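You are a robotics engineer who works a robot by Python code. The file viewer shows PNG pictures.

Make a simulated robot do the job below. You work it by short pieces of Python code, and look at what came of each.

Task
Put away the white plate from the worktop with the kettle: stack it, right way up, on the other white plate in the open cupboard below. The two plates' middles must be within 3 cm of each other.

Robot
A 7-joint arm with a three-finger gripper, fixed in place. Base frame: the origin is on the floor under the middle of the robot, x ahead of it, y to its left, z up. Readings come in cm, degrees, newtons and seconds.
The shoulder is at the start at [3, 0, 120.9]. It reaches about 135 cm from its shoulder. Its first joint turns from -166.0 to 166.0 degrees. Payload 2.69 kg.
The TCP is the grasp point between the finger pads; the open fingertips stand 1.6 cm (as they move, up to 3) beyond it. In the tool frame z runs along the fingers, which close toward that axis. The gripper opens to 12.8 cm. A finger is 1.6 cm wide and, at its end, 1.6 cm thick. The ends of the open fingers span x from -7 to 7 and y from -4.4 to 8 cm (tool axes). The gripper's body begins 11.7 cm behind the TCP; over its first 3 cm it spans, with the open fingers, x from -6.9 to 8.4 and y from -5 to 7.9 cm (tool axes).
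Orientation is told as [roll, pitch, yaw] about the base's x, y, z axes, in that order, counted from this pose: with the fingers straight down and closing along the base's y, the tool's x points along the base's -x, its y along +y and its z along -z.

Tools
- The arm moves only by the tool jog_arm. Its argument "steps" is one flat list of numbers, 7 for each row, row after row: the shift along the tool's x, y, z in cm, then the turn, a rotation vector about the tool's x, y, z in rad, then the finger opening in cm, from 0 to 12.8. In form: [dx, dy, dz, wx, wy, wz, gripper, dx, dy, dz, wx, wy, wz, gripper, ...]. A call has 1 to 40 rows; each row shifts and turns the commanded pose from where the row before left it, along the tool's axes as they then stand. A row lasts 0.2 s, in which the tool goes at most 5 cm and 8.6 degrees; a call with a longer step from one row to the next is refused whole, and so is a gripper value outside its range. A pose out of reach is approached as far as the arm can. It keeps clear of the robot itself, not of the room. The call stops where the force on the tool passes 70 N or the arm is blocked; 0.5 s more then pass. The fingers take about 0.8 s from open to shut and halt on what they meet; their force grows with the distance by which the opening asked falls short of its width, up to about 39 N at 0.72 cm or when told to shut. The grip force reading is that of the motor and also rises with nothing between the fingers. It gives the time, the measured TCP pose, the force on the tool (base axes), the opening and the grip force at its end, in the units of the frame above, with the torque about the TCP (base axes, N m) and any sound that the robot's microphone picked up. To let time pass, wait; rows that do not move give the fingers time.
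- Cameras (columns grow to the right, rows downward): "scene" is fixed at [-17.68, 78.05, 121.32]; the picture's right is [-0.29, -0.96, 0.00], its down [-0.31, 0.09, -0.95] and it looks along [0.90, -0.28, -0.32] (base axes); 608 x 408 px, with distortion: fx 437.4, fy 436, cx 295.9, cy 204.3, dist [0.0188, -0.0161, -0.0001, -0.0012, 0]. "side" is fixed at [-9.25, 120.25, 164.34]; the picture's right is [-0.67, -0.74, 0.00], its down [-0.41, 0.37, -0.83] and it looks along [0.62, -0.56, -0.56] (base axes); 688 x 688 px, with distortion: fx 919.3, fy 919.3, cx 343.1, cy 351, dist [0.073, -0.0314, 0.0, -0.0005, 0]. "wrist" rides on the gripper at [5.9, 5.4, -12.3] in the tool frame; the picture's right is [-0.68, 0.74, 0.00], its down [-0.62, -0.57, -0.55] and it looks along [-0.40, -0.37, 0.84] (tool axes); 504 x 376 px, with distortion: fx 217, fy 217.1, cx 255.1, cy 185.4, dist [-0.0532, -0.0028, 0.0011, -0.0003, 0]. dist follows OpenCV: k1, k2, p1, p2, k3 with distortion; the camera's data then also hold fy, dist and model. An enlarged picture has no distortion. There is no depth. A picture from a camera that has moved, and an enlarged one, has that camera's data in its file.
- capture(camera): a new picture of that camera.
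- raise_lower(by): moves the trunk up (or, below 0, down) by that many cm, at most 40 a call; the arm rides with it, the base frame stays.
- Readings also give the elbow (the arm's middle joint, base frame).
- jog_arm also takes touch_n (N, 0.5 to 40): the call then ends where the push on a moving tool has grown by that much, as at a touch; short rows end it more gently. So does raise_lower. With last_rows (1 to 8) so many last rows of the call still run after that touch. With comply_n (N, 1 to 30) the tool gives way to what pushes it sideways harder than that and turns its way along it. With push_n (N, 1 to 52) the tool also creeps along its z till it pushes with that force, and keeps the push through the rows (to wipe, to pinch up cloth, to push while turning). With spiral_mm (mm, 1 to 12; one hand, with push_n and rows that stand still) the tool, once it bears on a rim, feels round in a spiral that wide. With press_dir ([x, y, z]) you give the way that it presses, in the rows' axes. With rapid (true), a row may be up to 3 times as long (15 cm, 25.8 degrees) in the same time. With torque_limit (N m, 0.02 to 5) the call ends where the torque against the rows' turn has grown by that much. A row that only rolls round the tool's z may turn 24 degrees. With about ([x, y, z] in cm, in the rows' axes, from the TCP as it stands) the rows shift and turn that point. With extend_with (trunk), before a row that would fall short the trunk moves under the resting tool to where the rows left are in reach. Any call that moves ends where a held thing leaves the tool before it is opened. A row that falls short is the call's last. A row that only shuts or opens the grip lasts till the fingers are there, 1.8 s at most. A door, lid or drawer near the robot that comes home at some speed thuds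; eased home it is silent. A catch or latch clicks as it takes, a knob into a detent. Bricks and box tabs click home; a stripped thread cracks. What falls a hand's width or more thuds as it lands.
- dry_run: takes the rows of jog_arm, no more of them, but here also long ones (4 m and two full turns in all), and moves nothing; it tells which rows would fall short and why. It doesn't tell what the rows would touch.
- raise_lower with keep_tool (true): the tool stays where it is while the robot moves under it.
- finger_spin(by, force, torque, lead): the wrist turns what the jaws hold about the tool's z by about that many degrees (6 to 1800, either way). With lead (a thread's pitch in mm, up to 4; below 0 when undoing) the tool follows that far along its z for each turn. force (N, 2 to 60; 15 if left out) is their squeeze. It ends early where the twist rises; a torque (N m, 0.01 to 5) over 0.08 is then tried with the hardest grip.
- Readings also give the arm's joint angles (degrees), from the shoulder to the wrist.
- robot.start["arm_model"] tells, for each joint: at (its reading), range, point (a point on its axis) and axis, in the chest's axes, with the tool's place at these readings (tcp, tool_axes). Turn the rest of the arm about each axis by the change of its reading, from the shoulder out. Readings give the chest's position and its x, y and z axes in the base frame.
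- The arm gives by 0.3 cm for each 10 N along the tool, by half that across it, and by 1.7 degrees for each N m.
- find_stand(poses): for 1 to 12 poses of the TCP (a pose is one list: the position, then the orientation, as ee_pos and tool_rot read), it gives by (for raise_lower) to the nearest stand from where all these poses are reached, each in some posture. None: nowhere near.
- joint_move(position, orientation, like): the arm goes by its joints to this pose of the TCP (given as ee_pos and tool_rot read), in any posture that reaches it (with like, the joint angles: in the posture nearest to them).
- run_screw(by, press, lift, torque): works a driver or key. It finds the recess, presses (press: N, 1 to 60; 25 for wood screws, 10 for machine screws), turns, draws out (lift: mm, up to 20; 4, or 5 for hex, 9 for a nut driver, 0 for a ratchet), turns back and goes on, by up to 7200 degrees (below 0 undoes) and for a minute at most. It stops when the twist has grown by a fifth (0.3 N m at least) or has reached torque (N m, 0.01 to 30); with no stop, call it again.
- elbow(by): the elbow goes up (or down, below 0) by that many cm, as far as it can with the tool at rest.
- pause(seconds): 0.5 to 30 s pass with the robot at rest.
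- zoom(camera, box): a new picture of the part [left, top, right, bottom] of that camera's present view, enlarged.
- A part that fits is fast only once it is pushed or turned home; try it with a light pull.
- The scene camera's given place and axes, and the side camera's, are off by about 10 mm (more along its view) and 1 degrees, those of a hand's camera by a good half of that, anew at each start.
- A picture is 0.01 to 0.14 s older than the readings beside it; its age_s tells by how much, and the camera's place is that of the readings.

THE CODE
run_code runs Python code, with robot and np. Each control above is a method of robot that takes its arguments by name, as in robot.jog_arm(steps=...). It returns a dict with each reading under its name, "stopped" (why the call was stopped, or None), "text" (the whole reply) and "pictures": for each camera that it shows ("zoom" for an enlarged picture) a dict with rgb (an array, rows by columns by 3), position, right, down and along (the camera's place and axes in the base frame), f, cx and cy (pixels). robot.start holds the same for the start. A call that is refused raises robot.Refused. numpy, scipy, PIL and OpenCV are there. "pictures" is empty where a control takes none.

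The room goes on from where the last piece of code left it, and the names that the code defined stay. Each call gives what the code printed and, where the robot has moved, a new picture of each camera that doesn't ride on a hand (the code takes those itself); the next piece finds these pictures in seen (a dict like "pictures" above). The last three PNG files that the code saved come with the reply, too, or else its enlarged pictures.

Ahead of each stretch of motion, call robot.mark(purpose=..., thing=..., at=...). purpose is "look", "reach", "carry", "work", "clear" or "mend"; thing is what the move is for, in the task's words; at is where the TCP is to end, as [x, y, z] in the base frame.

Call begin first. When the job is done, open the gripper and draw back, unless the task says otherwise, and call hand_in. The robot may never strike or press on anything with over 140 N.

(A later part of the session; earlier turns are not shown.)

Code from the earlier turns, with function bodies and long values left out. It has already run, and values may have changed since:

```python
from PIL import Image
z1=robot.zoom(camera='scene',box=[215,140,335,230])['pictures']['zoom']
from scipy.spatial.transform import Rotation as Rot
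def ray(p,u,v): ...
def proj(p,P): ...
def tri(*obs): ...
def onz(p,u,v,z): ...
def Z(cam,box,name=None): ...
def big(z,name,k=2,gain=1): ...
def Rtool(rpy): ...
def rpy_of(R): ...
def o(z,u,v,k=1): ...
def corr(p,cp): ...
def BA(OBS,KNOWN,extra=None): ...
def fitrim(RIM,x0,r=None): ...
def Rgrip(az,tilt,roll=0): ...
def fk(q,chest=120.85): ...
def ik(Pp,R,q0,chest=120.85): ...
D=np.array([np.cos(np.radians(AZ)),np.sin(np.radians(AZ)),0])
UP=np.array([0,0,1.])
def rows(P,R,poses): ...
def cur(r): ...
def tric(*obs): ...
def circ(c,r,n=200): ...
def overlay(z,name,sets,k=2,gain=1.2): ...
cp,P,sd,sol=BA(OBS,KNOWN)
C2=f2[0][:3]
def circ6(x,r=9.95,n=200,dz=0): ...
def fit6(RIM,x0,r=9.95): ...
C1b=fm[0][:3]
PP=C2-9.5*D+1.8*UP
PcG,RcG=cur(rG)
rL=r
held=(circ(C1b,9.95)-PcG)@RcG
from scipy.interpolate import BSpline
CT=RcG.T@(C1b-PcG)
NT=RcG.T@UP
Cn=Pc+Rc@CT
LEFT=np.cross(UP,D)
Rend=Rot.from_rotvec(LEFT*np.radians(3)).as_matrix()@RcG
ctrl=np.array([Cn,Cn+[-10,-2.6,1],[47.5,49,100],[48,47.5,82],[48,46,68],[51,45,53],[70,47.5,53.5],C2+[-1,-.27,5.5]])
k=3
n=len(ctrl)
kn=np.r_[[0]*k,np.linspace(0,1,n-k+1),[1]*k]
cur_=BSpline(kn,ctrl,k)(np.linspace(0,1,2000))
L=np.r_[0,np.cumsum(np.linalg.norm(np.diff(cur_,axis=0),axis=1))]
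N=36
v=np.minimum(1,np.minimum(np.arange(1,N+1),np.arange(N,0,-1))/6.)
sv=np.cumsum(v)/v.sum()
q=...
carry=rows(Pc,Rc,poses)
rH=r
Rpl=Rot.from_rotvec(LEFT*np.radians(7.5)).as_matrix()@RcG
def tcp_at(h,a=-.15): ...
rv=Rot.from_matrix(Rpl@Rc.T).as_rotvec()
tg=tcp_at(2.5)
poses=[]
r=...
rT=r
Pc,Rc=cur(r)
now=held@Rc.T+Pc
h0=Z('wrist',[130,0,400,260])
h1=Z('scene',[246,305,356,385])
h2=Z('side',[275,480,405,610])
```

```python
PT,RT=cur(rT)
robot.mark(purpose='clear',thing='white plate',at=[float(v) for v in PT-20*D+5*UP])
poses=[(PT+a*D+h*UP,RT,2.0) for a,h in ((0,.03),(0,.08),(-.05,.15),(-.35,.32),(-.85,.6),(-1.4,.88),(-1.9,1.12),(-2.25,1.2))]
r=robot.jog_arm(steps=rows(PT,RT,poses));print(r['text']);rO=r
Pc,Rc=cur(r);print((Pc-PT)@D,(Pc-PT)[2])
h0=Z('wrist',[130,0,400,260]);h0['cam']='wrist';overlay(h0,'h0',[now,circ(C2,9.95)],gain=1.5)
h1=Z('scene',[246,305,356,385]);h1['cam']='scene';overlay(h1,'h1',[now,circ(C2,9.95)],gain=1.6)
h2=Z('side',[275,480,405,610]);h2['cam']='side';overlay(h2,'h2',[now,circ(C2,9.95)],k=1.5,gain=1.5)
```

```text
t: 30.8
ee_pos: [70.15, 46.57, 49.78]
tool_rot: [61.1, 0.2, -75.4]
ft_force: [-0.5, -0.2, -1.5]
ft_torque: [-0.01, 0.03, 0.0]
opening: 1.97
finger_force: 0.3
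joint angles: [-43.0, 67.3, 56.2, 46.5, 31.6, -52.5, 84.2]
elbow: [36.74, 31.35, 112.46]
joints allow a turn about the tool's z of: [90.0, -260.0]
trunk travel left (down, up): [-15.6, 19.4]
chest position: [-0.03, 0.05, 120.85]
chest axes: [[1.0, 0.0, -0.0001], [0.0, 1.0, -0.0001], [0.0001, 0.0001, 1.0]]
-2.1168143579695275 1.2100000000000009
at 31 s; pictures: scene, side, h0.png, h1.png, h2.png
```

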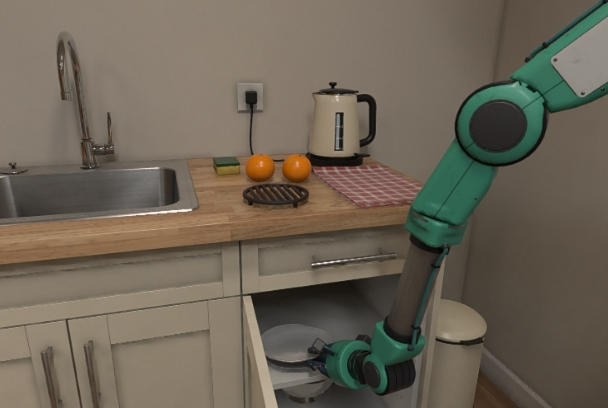

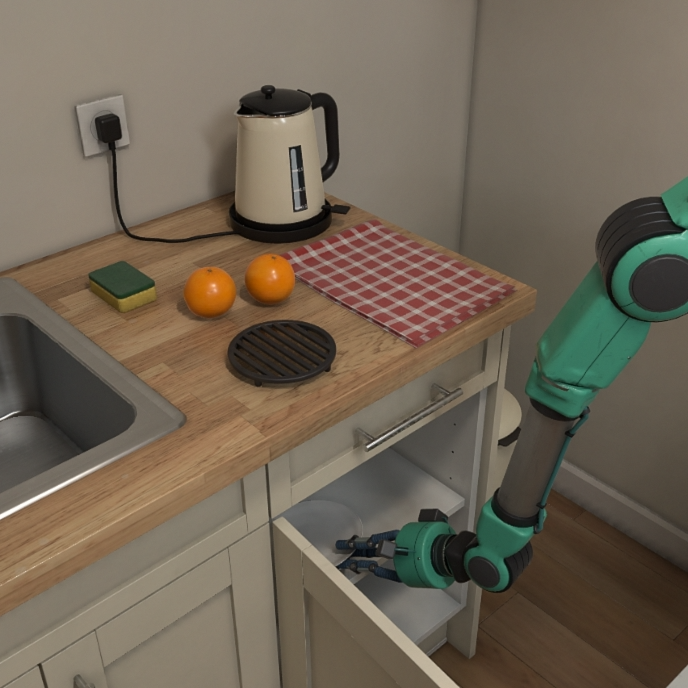

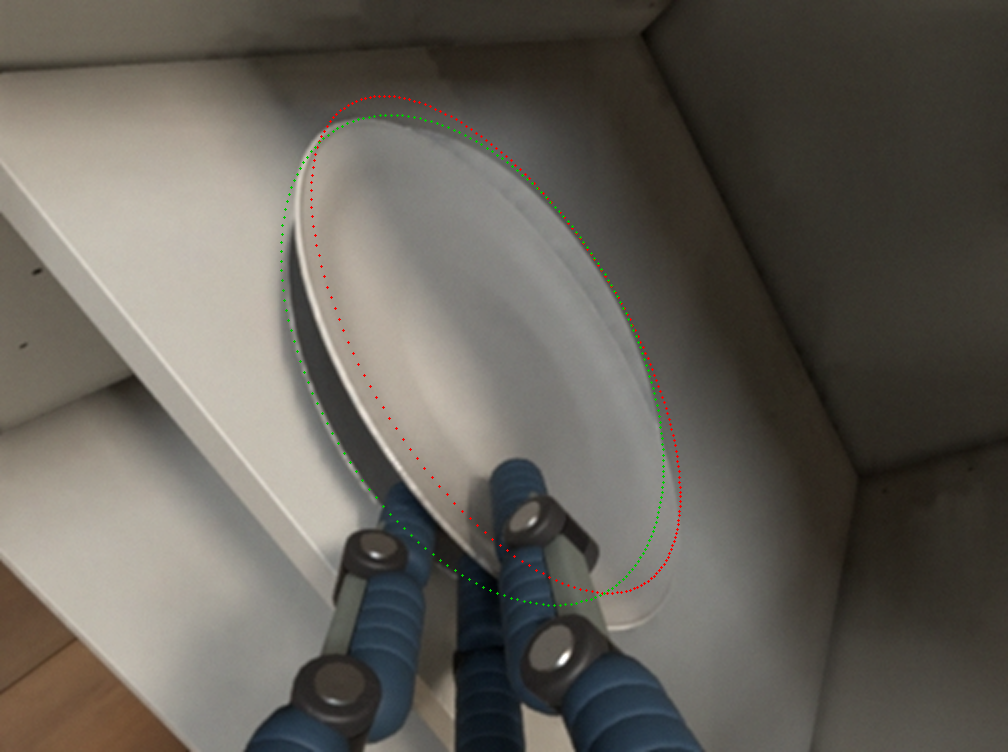

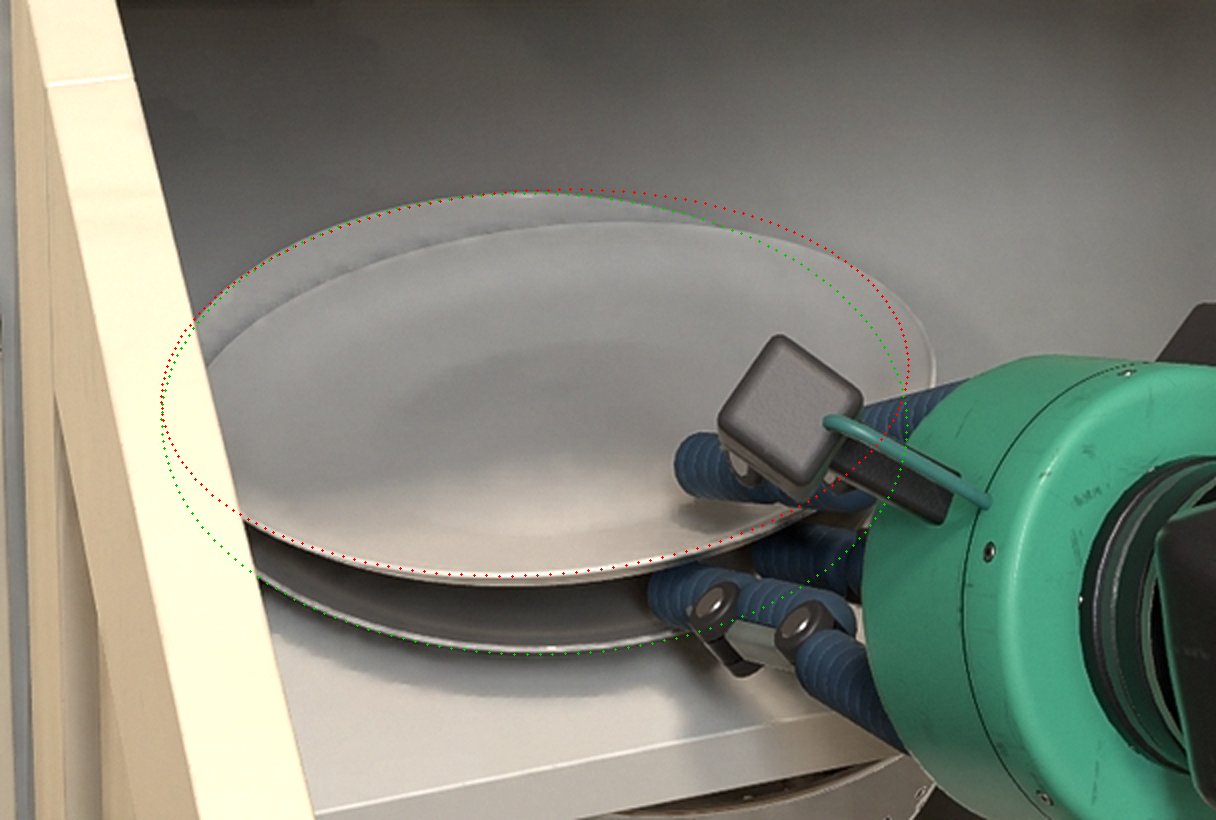

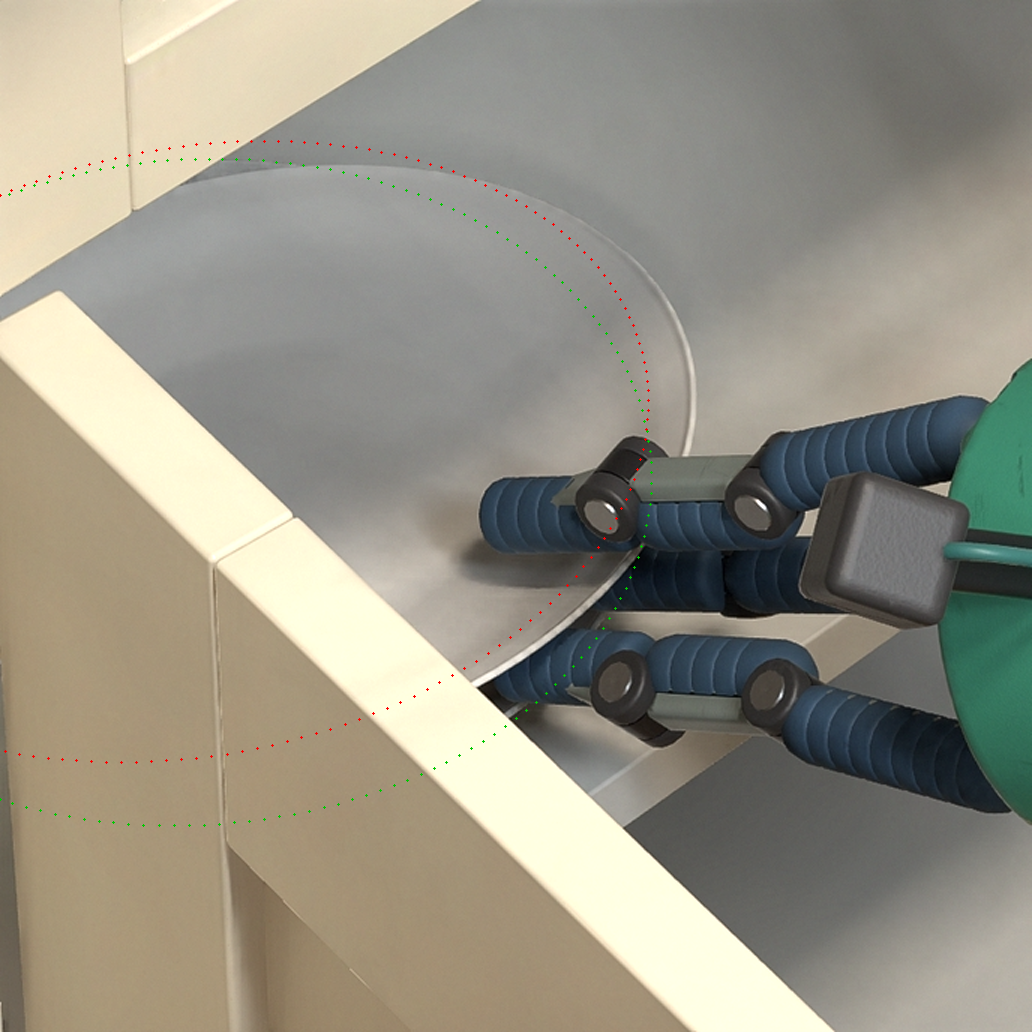

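```python
RO=[o(h1,*p,2) for p in [(206,364),(300,294),(450,241),(630,221),(800,243),(935,370),(530,586),(245,522),(380,570),(700,560),(800,519)]]+[o(h2,*p,1.5) for p in [(185,183),(360,164),(560,207),(696,400),(645,545),(478,687),(570,625)]]+[o(h0,*p,2) for p in [(295,200),(365,119),(405,483),(340,385),(497,580),(625,630),(520,197)]]
xo,fo=fit6(RO,np.array([80,49.3,48,-.04,.14]));print(xo,np.degrees(xo[3:]),fo)
B=np.stack([D,LEFT,UP],1)
print('upper rel lower',(xo[:3]-C2)@B)
Pc,Rc=cur(rO)
Rpo=Rot.from_rotvec([xo[3],xo[4],0]).as_matrix()
def Ltip(O): return 3-(6.9-np.sqrt(6.9**2-((O-4.4)/2)**2))
def finger_pts(Pp,R,O,sg):
    rc=O/2+.8;c=np.array([sg*.866*rc,-rc/2]);th=np.linspace(0,2*np.pi,24,endpoint=False);Lt=Ltip(O)
    pts=[np.c_[c[0]+rr*np.cos(th),c[1]+rr*np.sin(th),np.full(24,Lt-dz)] for dz,rr in [(0,.6)]+[(d,.8) for d in np.arange(.2,3.6,.2)]]
    e=np.array([sg*.866,-.5,0]);t=np.array([.5*sg,.866,0]);kc=e*(rc+.65)+[0,0,Lt-3.9]
    pts+=[kc+t*w+.8*(np.outer(np.cos(th),e)+np.outer(np.sin(th),[0,0,1])) for w in(-1,0,1)]
    return np.vstack(pts)@R.T+Pp
def gap_lower(Q):
    d=Q-C2;rr=np.hypot(d[:,0],d[:,1])
    pr=np.linspace(5.4,10,60);pz=np.interp(pr,[5.4,8.3,9.85,10],[-1.35,-.75,.15,0])
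    dist=np.hypot(rr[:,None]-pr,d[:,2:3]-pz).min(1)
    sg=np.where((rr<10)&(d[:,2]<np.interp(rr,pr,pz)),-1,1);return (dist*sg).min()
def gap_shelf(Q): return np.hypot(np.maximum(70-Q[:,0],0),np.maximum(Q[:,2]-44.6,0)).min()
def gap_upper(Q,c,Rp):
    d=(Q-c)@Rp;rr=np.hypot(d[:,0],d[:,1]);g=np.interp(rr,[5.6,8.4,9.95],[-1.65,-1.1,-.05])-d[:,2];g[rr>9.95]=9
    i=np.argmin(g);return g[i],rr[i],(Q[i]-C2)@B
for sg in(1,-1):
    Q=finger_pts(Pc,Rc,1.97,sg);print(gap_lower(Q),gap_shelf(Q),gap_upper(Q,xo[:3],Rpo))
```

```text
[80.01 49.22 47.93 -0.04  0.17] [-2.49  9.85] [ 2.49 -0.21 -0.78 -0.12  1.33 -1.69  0.7  -0.07 -1.74 -0.18 -2.75 -1.31
 -0.71  0.84 -0.89 -1.69 -1.77 -1.77  0.43 -2.6   3.17  4.31  4.02  4.79
  2.59]
upper rel lower [-1.23 -0.12  1.27]
0.2412115568645649 2.402603616572712 (np.float64(-0.30846241421492115), np.float64(8.365570671081844), array([-9.46,  1.42,  1.94]))
0.25963250230126356 2.3918118488443767 (np.float64(-0.29713246247264324), np.float64(8.390072774892849), array([-9.48, -1.68,  1.92]))
at 31 s; pictures: none, as the robot has not moved
```

```python
def tip(O): return np.array([0,-(O/2+.8)/2+.7,Ltip(O)])
t0=Pc+Rc@tip(1.97);print((t0-C2)@B)
seq=[(2.6,0,0),(3.3,.05,-.05),(4.0,.1,-.15),(4.7,.13,-.3),(5.4,.15,-.48),(6.1,.15,-.68),(6.8,.15,-.9),(7.5,.15,-1.12),(8.2,.12,-1.35),(9.0,.05,-1.55),(9.8,-.15,-1.7),(10.4,-.7,-1.7),(10.4,-1.8,-1.5),(10.4,-3.5,-1.0)]
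rel=[]
for O,a,h in seq:
    p=t0+a*D+h*UP-Rc@tip(O);rel.append((p,Rc,O))
    Qs=[finger_pts(p,Rc,O,sg) for sg in(1,-1)]
    lag=[finger_pts(p,Rc,max(1.97,O-.8),sg) for sg in(1,-1)];lead=[finger_pts(p,Rc,O+.6,sg) for sg in(1,-1)]
    print(O,(p-Pc)@B,[round(min(gap_lower(Q) for Q in S),2) for S in(Qs,lag,lead)],round(min(gap_shelf(Q) for Q in Qs),2))
```

```text
[-9.   -0.13  1.55]
2.6 [ 0.03 -0.    0.16] [np.float64(0.26), np.float64(0.37), np.float64(0.13)] 2.39
3.3 [ 0.14 -0.    0.28] [np.float64(0.21), np.float64(0.35), np.float64(0.09)] 2.34
4.0 [ 0.25 -0.    0.34] [np.float64(0.11), np.float64(0.24), np.float64(0.02)] 2.24
4.7 [ 0.37 -0.    0.35] [np.float64(-0.03), np.float64(0.1), np.float64(-0.06)] 2.09
5.4 [ 0.49 -0.01  0.31] [np.float64(-0.14), np.float64(-0.05), np.float64(-0.12)] 1.91
6.1 [ 0.6  -0.01  0.25] [np.float64(-0.25), np.float64(-0.2), np.float64(-0.22)] 1.71
6.8 [ 0.73 -0.01  0.16] [np.float64(-0.41), np.float64(-0.37), np.float64(-0.31)] 1.48
7.5 [ 0.88 -0.01  0.06] [np.float64(-0.54), np.float64(-0.56), np.float64(-0.27)] 1.26
8.2 [ 1.01 -0.01 -0.06] [np.float64(-0.54), np.float64(-0.78), np.float64(-0.22)] 1.03
9.0 [ 1.15 -0.01 -0.15] [np.float64(-0.46), np.float64(-0.86), np.float64(0.22)] 0.83
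9.8 [ 1.18 -0.01 -0.2 ] [np.float64(0.29), np.float64(-0.65), np.float64(0.58)] 0.68
10.4 [ 0.82 -0.02 -0.13] [np.float64(0.89), np.float64(0.51), np.float64(1.19)] 0.68
10.4 [-0.28 -0.02  0.07] [np.float64(1.85), np.float64(1.48), np.float64(2.15)] 0.88
10.4 [-1.98 -0.02  0.57] [np.float64(3.44), np.float64(3.1), np.float64(3.72)] 1.45
at 31 s; pictures: none, as the robot has not moved
```

```python
seq=[(2.7,0),(3.5,0),(4.3,-.03),(5.1,-.08),(5.9,-.15),(6.7,-.27),(7.5,-.45),(8.3,-.68),(9.1,-.95),(9.9,-1.25),(10.7,-1.5),(11.3,-1.65)]
rel=[]
for O,h in seq:
    for a in np.arange(.1,-2,-.05):
        p=t0+a*D+h*UP-Rc@tip(O)
        g=min(gap_lower(finger_pts(p,Rc,OO,sg)) for sg in(1,-1) for OO in(O,max(1.97,O-.6),O+.4))
        if g>.17: break
    rel.append((p,Rc,O))
    x=.866*(O/2+.8)
    print(O,round(a,2),(p-Pc)@B,round(g,2),round(min(gap_shelf(finger_pts(p,Rc,O,sg)) for sg in(1,-1)),2),'r on upper',round(np.hypot(x,9-a-1.23),2))
```

```text
2.7 0.0 [ 0.04 -0.    0.19] 0.17 2.39 r on upper 7.99
3.5 0.1 [ 0.2  -0.    0.38] 0.18 2.39 r on upper 7.98
4.3 0.1 [ 0.29 -0.    0.53] 0.17 2.36 r on upper 8.08
5.1 0.1 [ 0.39 -0.    0.65] 0.17 2.31 r on upper 8.2
5.9 0.1 [ 0.52 -0.01  0.74] 0.18 2.24 r on upper 8.33
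6.7 0.0 [ 0.56 -0.01  0.77] 0.18 2.11 r on upper 8.56
7.5 -0.15 [ 0.58 -0.01  0.73] 0.19 1.93 r on upper 8.85
8.3 -0.25 [ 0.67 -0.01  0.62] 0.17 1.7 r on upper 9.09
9.1 -0.35 [ 0.78 -0.01  0.46] 0.19 1.43 r on upper 9.35
9.9 -0.35 [ 1.01 -0.01  0.26] 0.18 1.13 r on upper 9.53
10.7 -0.25 [ 1.38 -0.02  0.1 ] 0.21 0.88 r on upper 9.63
11.3 -0.1 [ 1.74 -0.02 -0.  ] 0.2 0.73 r on upper 9.65
at 31 s; pictures: none, as the robot has not moved
```

```python
seq=[(2.7,.03,.2),(3.5,.15,.4),(4.3,.27,.55),(5.1,.37,.67),(5.9,.45,.75),(6.7,.5,.77),(7.5,.53,.75),(8.3,.57,.66),(9.1,.6,.5),(9.9,.6,.32),(10.6,.45,.15),(11.2,.1,.05),(11.2,-.6,.1),(11.2,-1.8,.4),(11.2,-3.5,1.0),(11.2,-5,1.6)]
rel=[(Pc+a*D+h*UP,Rc,O) for O,a,h in seq]
robot.mark(purpose='clear',thing='white plate',at=[float(v) for v in rel[-1][0]])
r=robot.jog_arm(steps=rows(Pc,Rc,rel));print(r['text']);rR=r
h0=Z('wrist',[130,0,400,260]);h0['cam']='wrist';overlay(h0,'h0',[circ(C2+.6*UP,9.95),circ(C2,9.95)],gain=1.5)
h1=Z('scene',[246,305,356,385]);h1['cam']='scene';overlay(h1,'h1',[circ(C2+.6*UP,9.95),circ(C2,9.95)],gain=1.6)
h2=Z('side',[275,480,405,610]);h2['cam']='side';overlay(h2,'h2',[circ(C2+.6*UP,9.95),circ(C2,9.95)],k=1.5,gain=1.5)
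```

```text
t: 34.5
ee_pos: [65.24, 45.49, 51.59]
tool_rot: [61.3, 0.0, -75.6]
ft_force: [0.0, 0.6, -0.4]
ft_torque: [0.01, 0.02, 0.01]
opening: 11.21
finger_force: 0.0
joint angles: [-45.7, 62.2, 60.4, 51.4, 33.0, -56.3, 86.3]
elbow: [34.62, 32.54, 115.35]
joints allow a turn about the tool's z of: [90.0, -260.0]
trunk travel left (down, up): [-15.6, 19.4]
chest position: [-0.02, 0.05, 120.85]
chest axes: [[1.0, 0.0, -0.0002], [0.0, 1.0, -0.0002], [0.0002, 0.0002, 1.0]]
at 34 s; pictures: scene, side, h0.png, h1.png, h2.png
```

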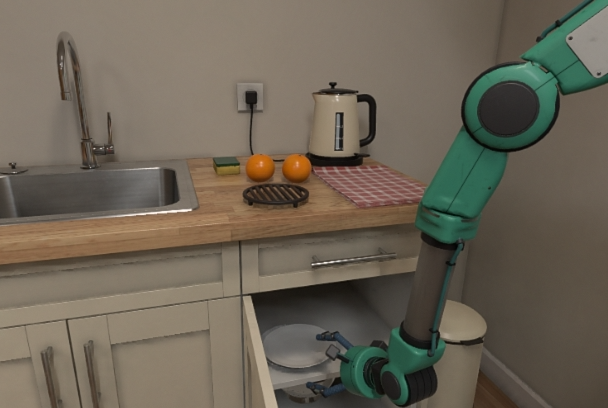

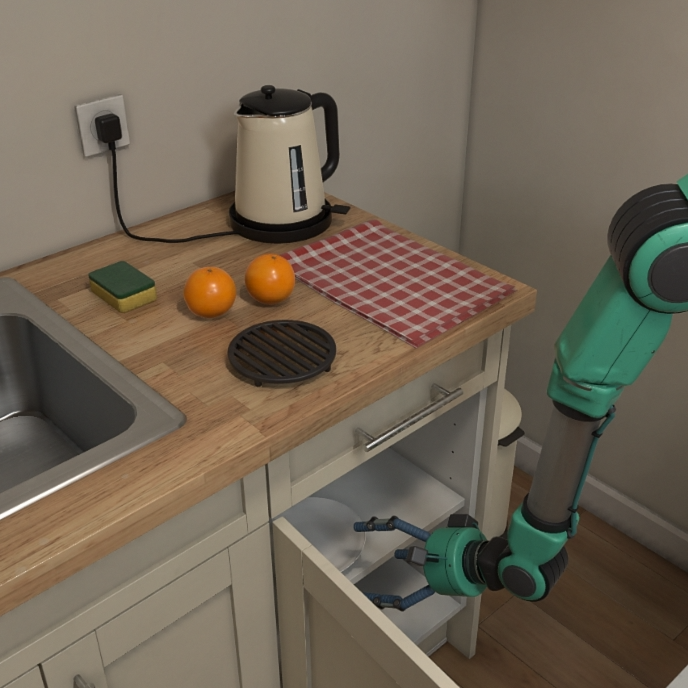

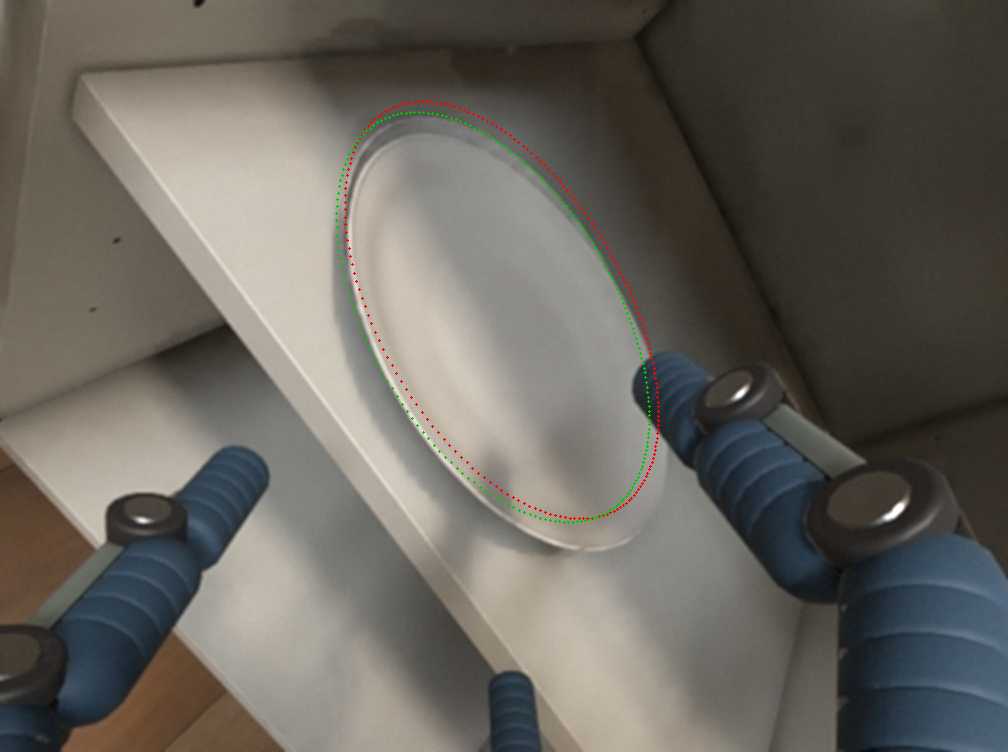

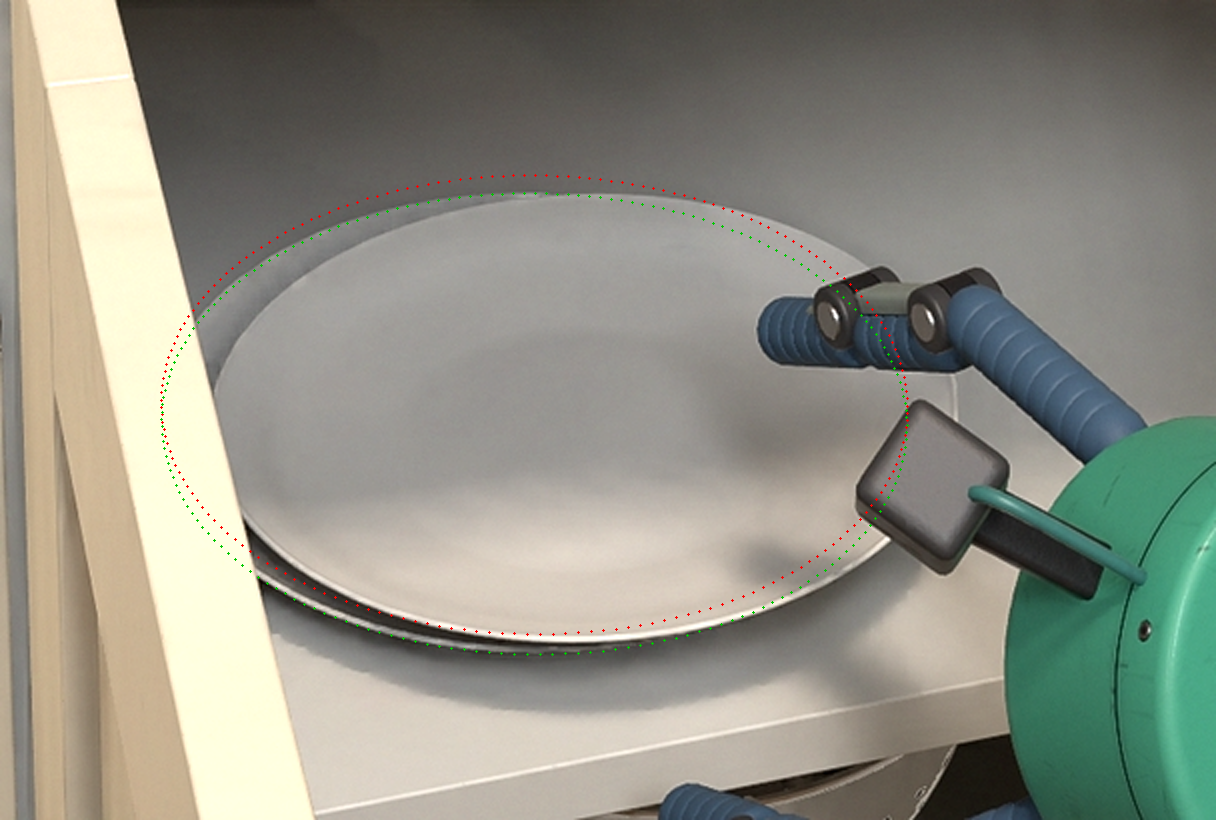

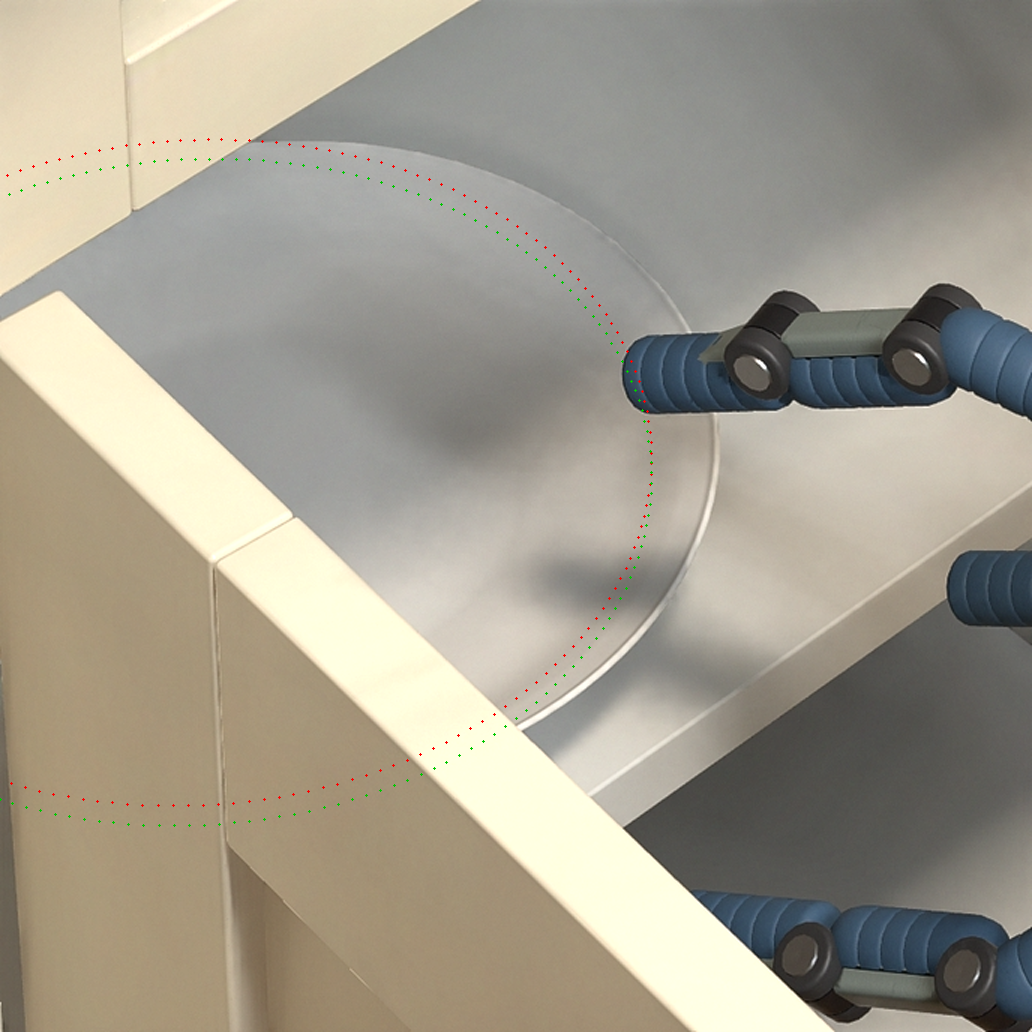

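```python
RF=[o(h1,*p,2) for p in [(213,390),(260,302),(350,240),(480,199),(600,193),(720,205),(858,274),(957,400),(888,541),(750,617),(580,642),(400,614),(245,521)]]+[o(h2,*p,1.5) for p in [(300,141),(450,158),(610,237),(690,331),(719,440),(670,598),(518,728)]]+[o(h0,*p,2) for p in [(348,235),(430,135),(585,551),(667,455),(400,410),(500,515)]]
xf,ff=fit6(RF,np.array([80,48.6,47.5,-.03,.03]));print(xf,np.degrees(xf[3:]),ff)
print('offset',xf[:3]-C2,np.linalg.norm((xf[:3]-C2)[:2]))
overlay(h1,'h1',[circ6(xf),circ(C2,9.95)],gain=1.6)
```

```text
[80.15 48.58 47.37 -0.02  0.03] [-1.03  1.57] [-0.58  1.38  1.35  1.33 -0.44  0.6  -5.42 -0.62 -1.8   0.04  0.16 -0.23
  1.39 -1.26  1.16  1.04  0.91  0.49  0.33 -1.17 -0.45 -2.62  1.31  1.73
  2.16  0.01]
offset [-1.01 -1.06  0.7 ] 1.4654800002001915
at 34 s; pictures: h1.png
```

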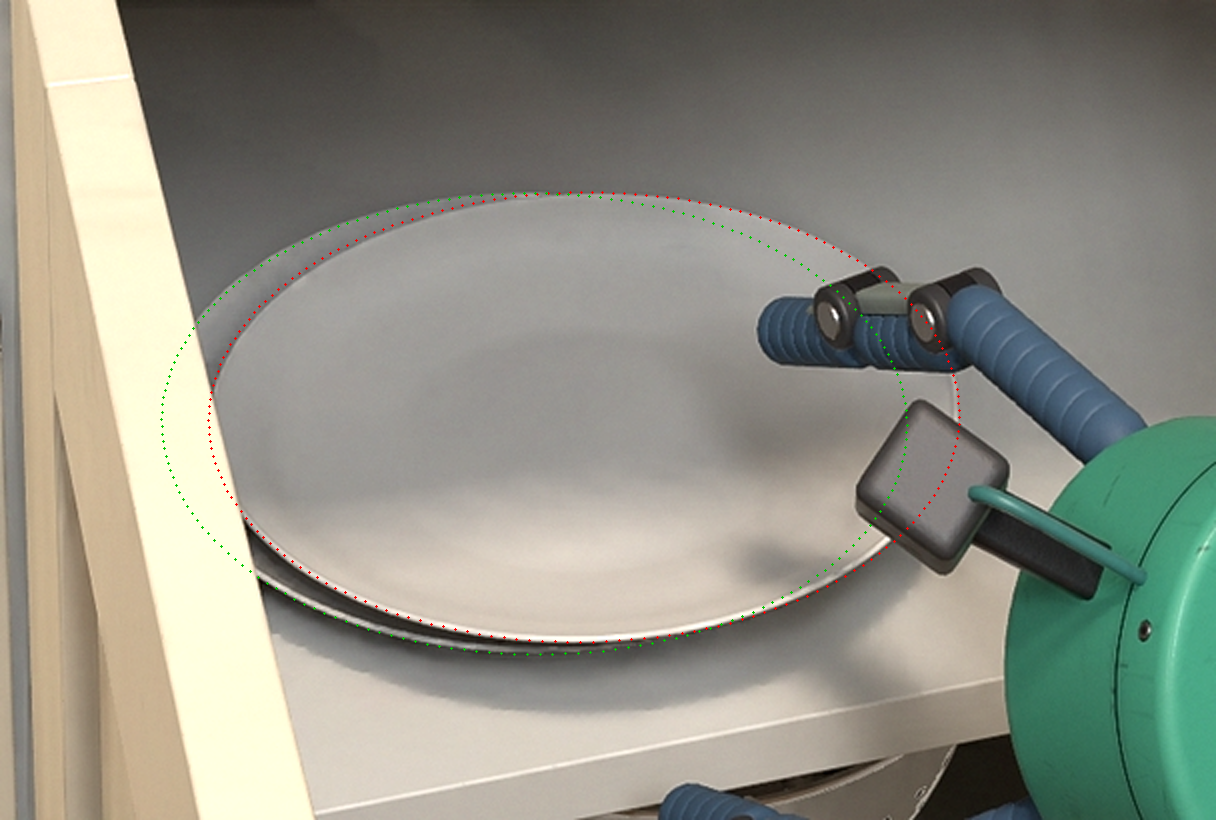

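```python
Pc,Rc=cur(rR)
end=Pc-14*D+5*UP
robot.mark(purpose='clear',thing='white plate',at=[float(v) for v in end])
r=robot.jog_arm(steps=rows(Pc,Rc,[(Pc+(end-Pc)*t,Rc,12.8) for t in (.1,.28,.5,.72,.9,1)]));print(r['text'])
e1=Z('scene',[230,285,430,408]);e1['cam']='scene';overlay(e1,'e1',[circ6(xf),circ(C2,9.95),np.array([P[k] for k in('djIn','djOut')])],gain=1.6)
e2=Z('scene',[215,140,335,230]);Image.fromarray(np.hstack([z1['rgb'],e2['rgb']])).save('e2.png')
```

```text
t: 36.2
ee_pos: [51.47, 41.69, 56.45]
tool_rot: [61.3, 0.0, -75.5]
ft_force: [0.3, 0.5, 0.2]
ft_torque: [0.03, 0.01, 0.01]
opening: 12.8
finger_force: 0.0
joint angles: [-55.1, 49.8, 70.1, 64.6, 39.1, -64.8, 93.3]
elbow: [27.33, 35.16, 121.23]
joints allow a turn about the tool's z of: [80.0, -270.0]
trunk travel left (down, up): [-15.6, 19.4]
chest position: [-0.01, 0.05, 120.85]
chest axes: [[1.0, 0.0, -0.0002], [0.0, 1.0, -0.0002], [0.0002, 0.0002, 1.0]]
at 36 s; pictures: scene, side, e1.png, e2.png
```

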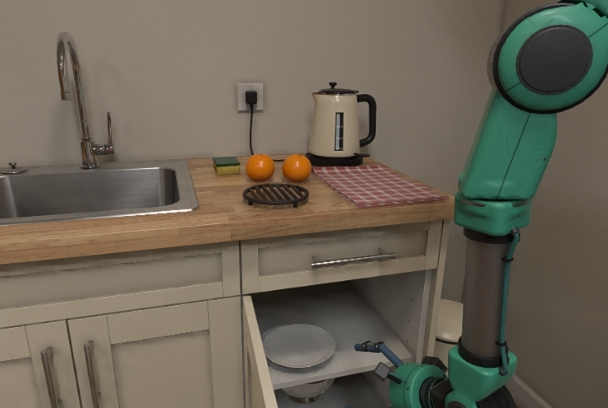

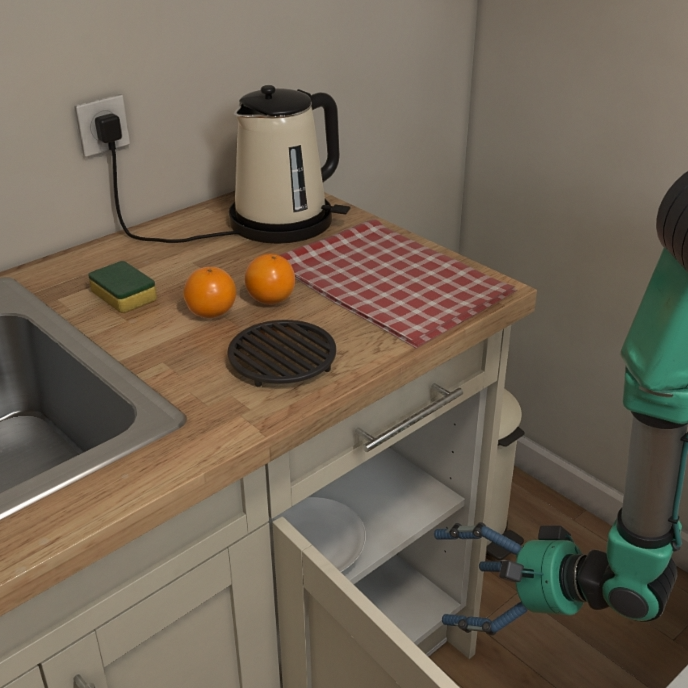

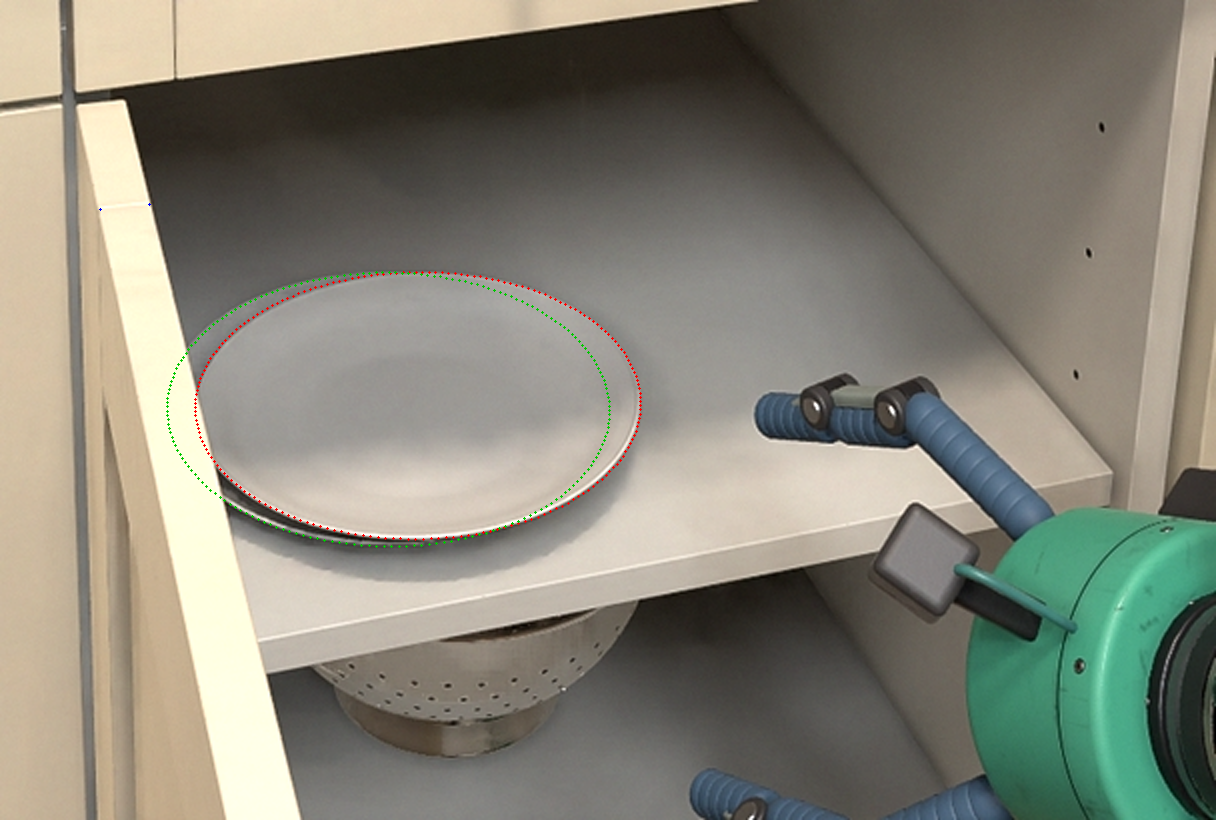

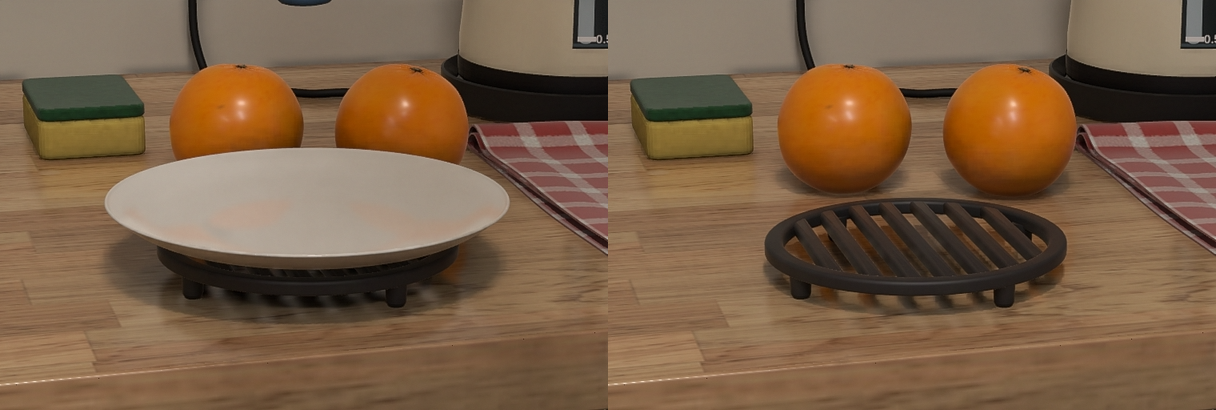

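Request:
hand_in()

```text
Handed in.
```

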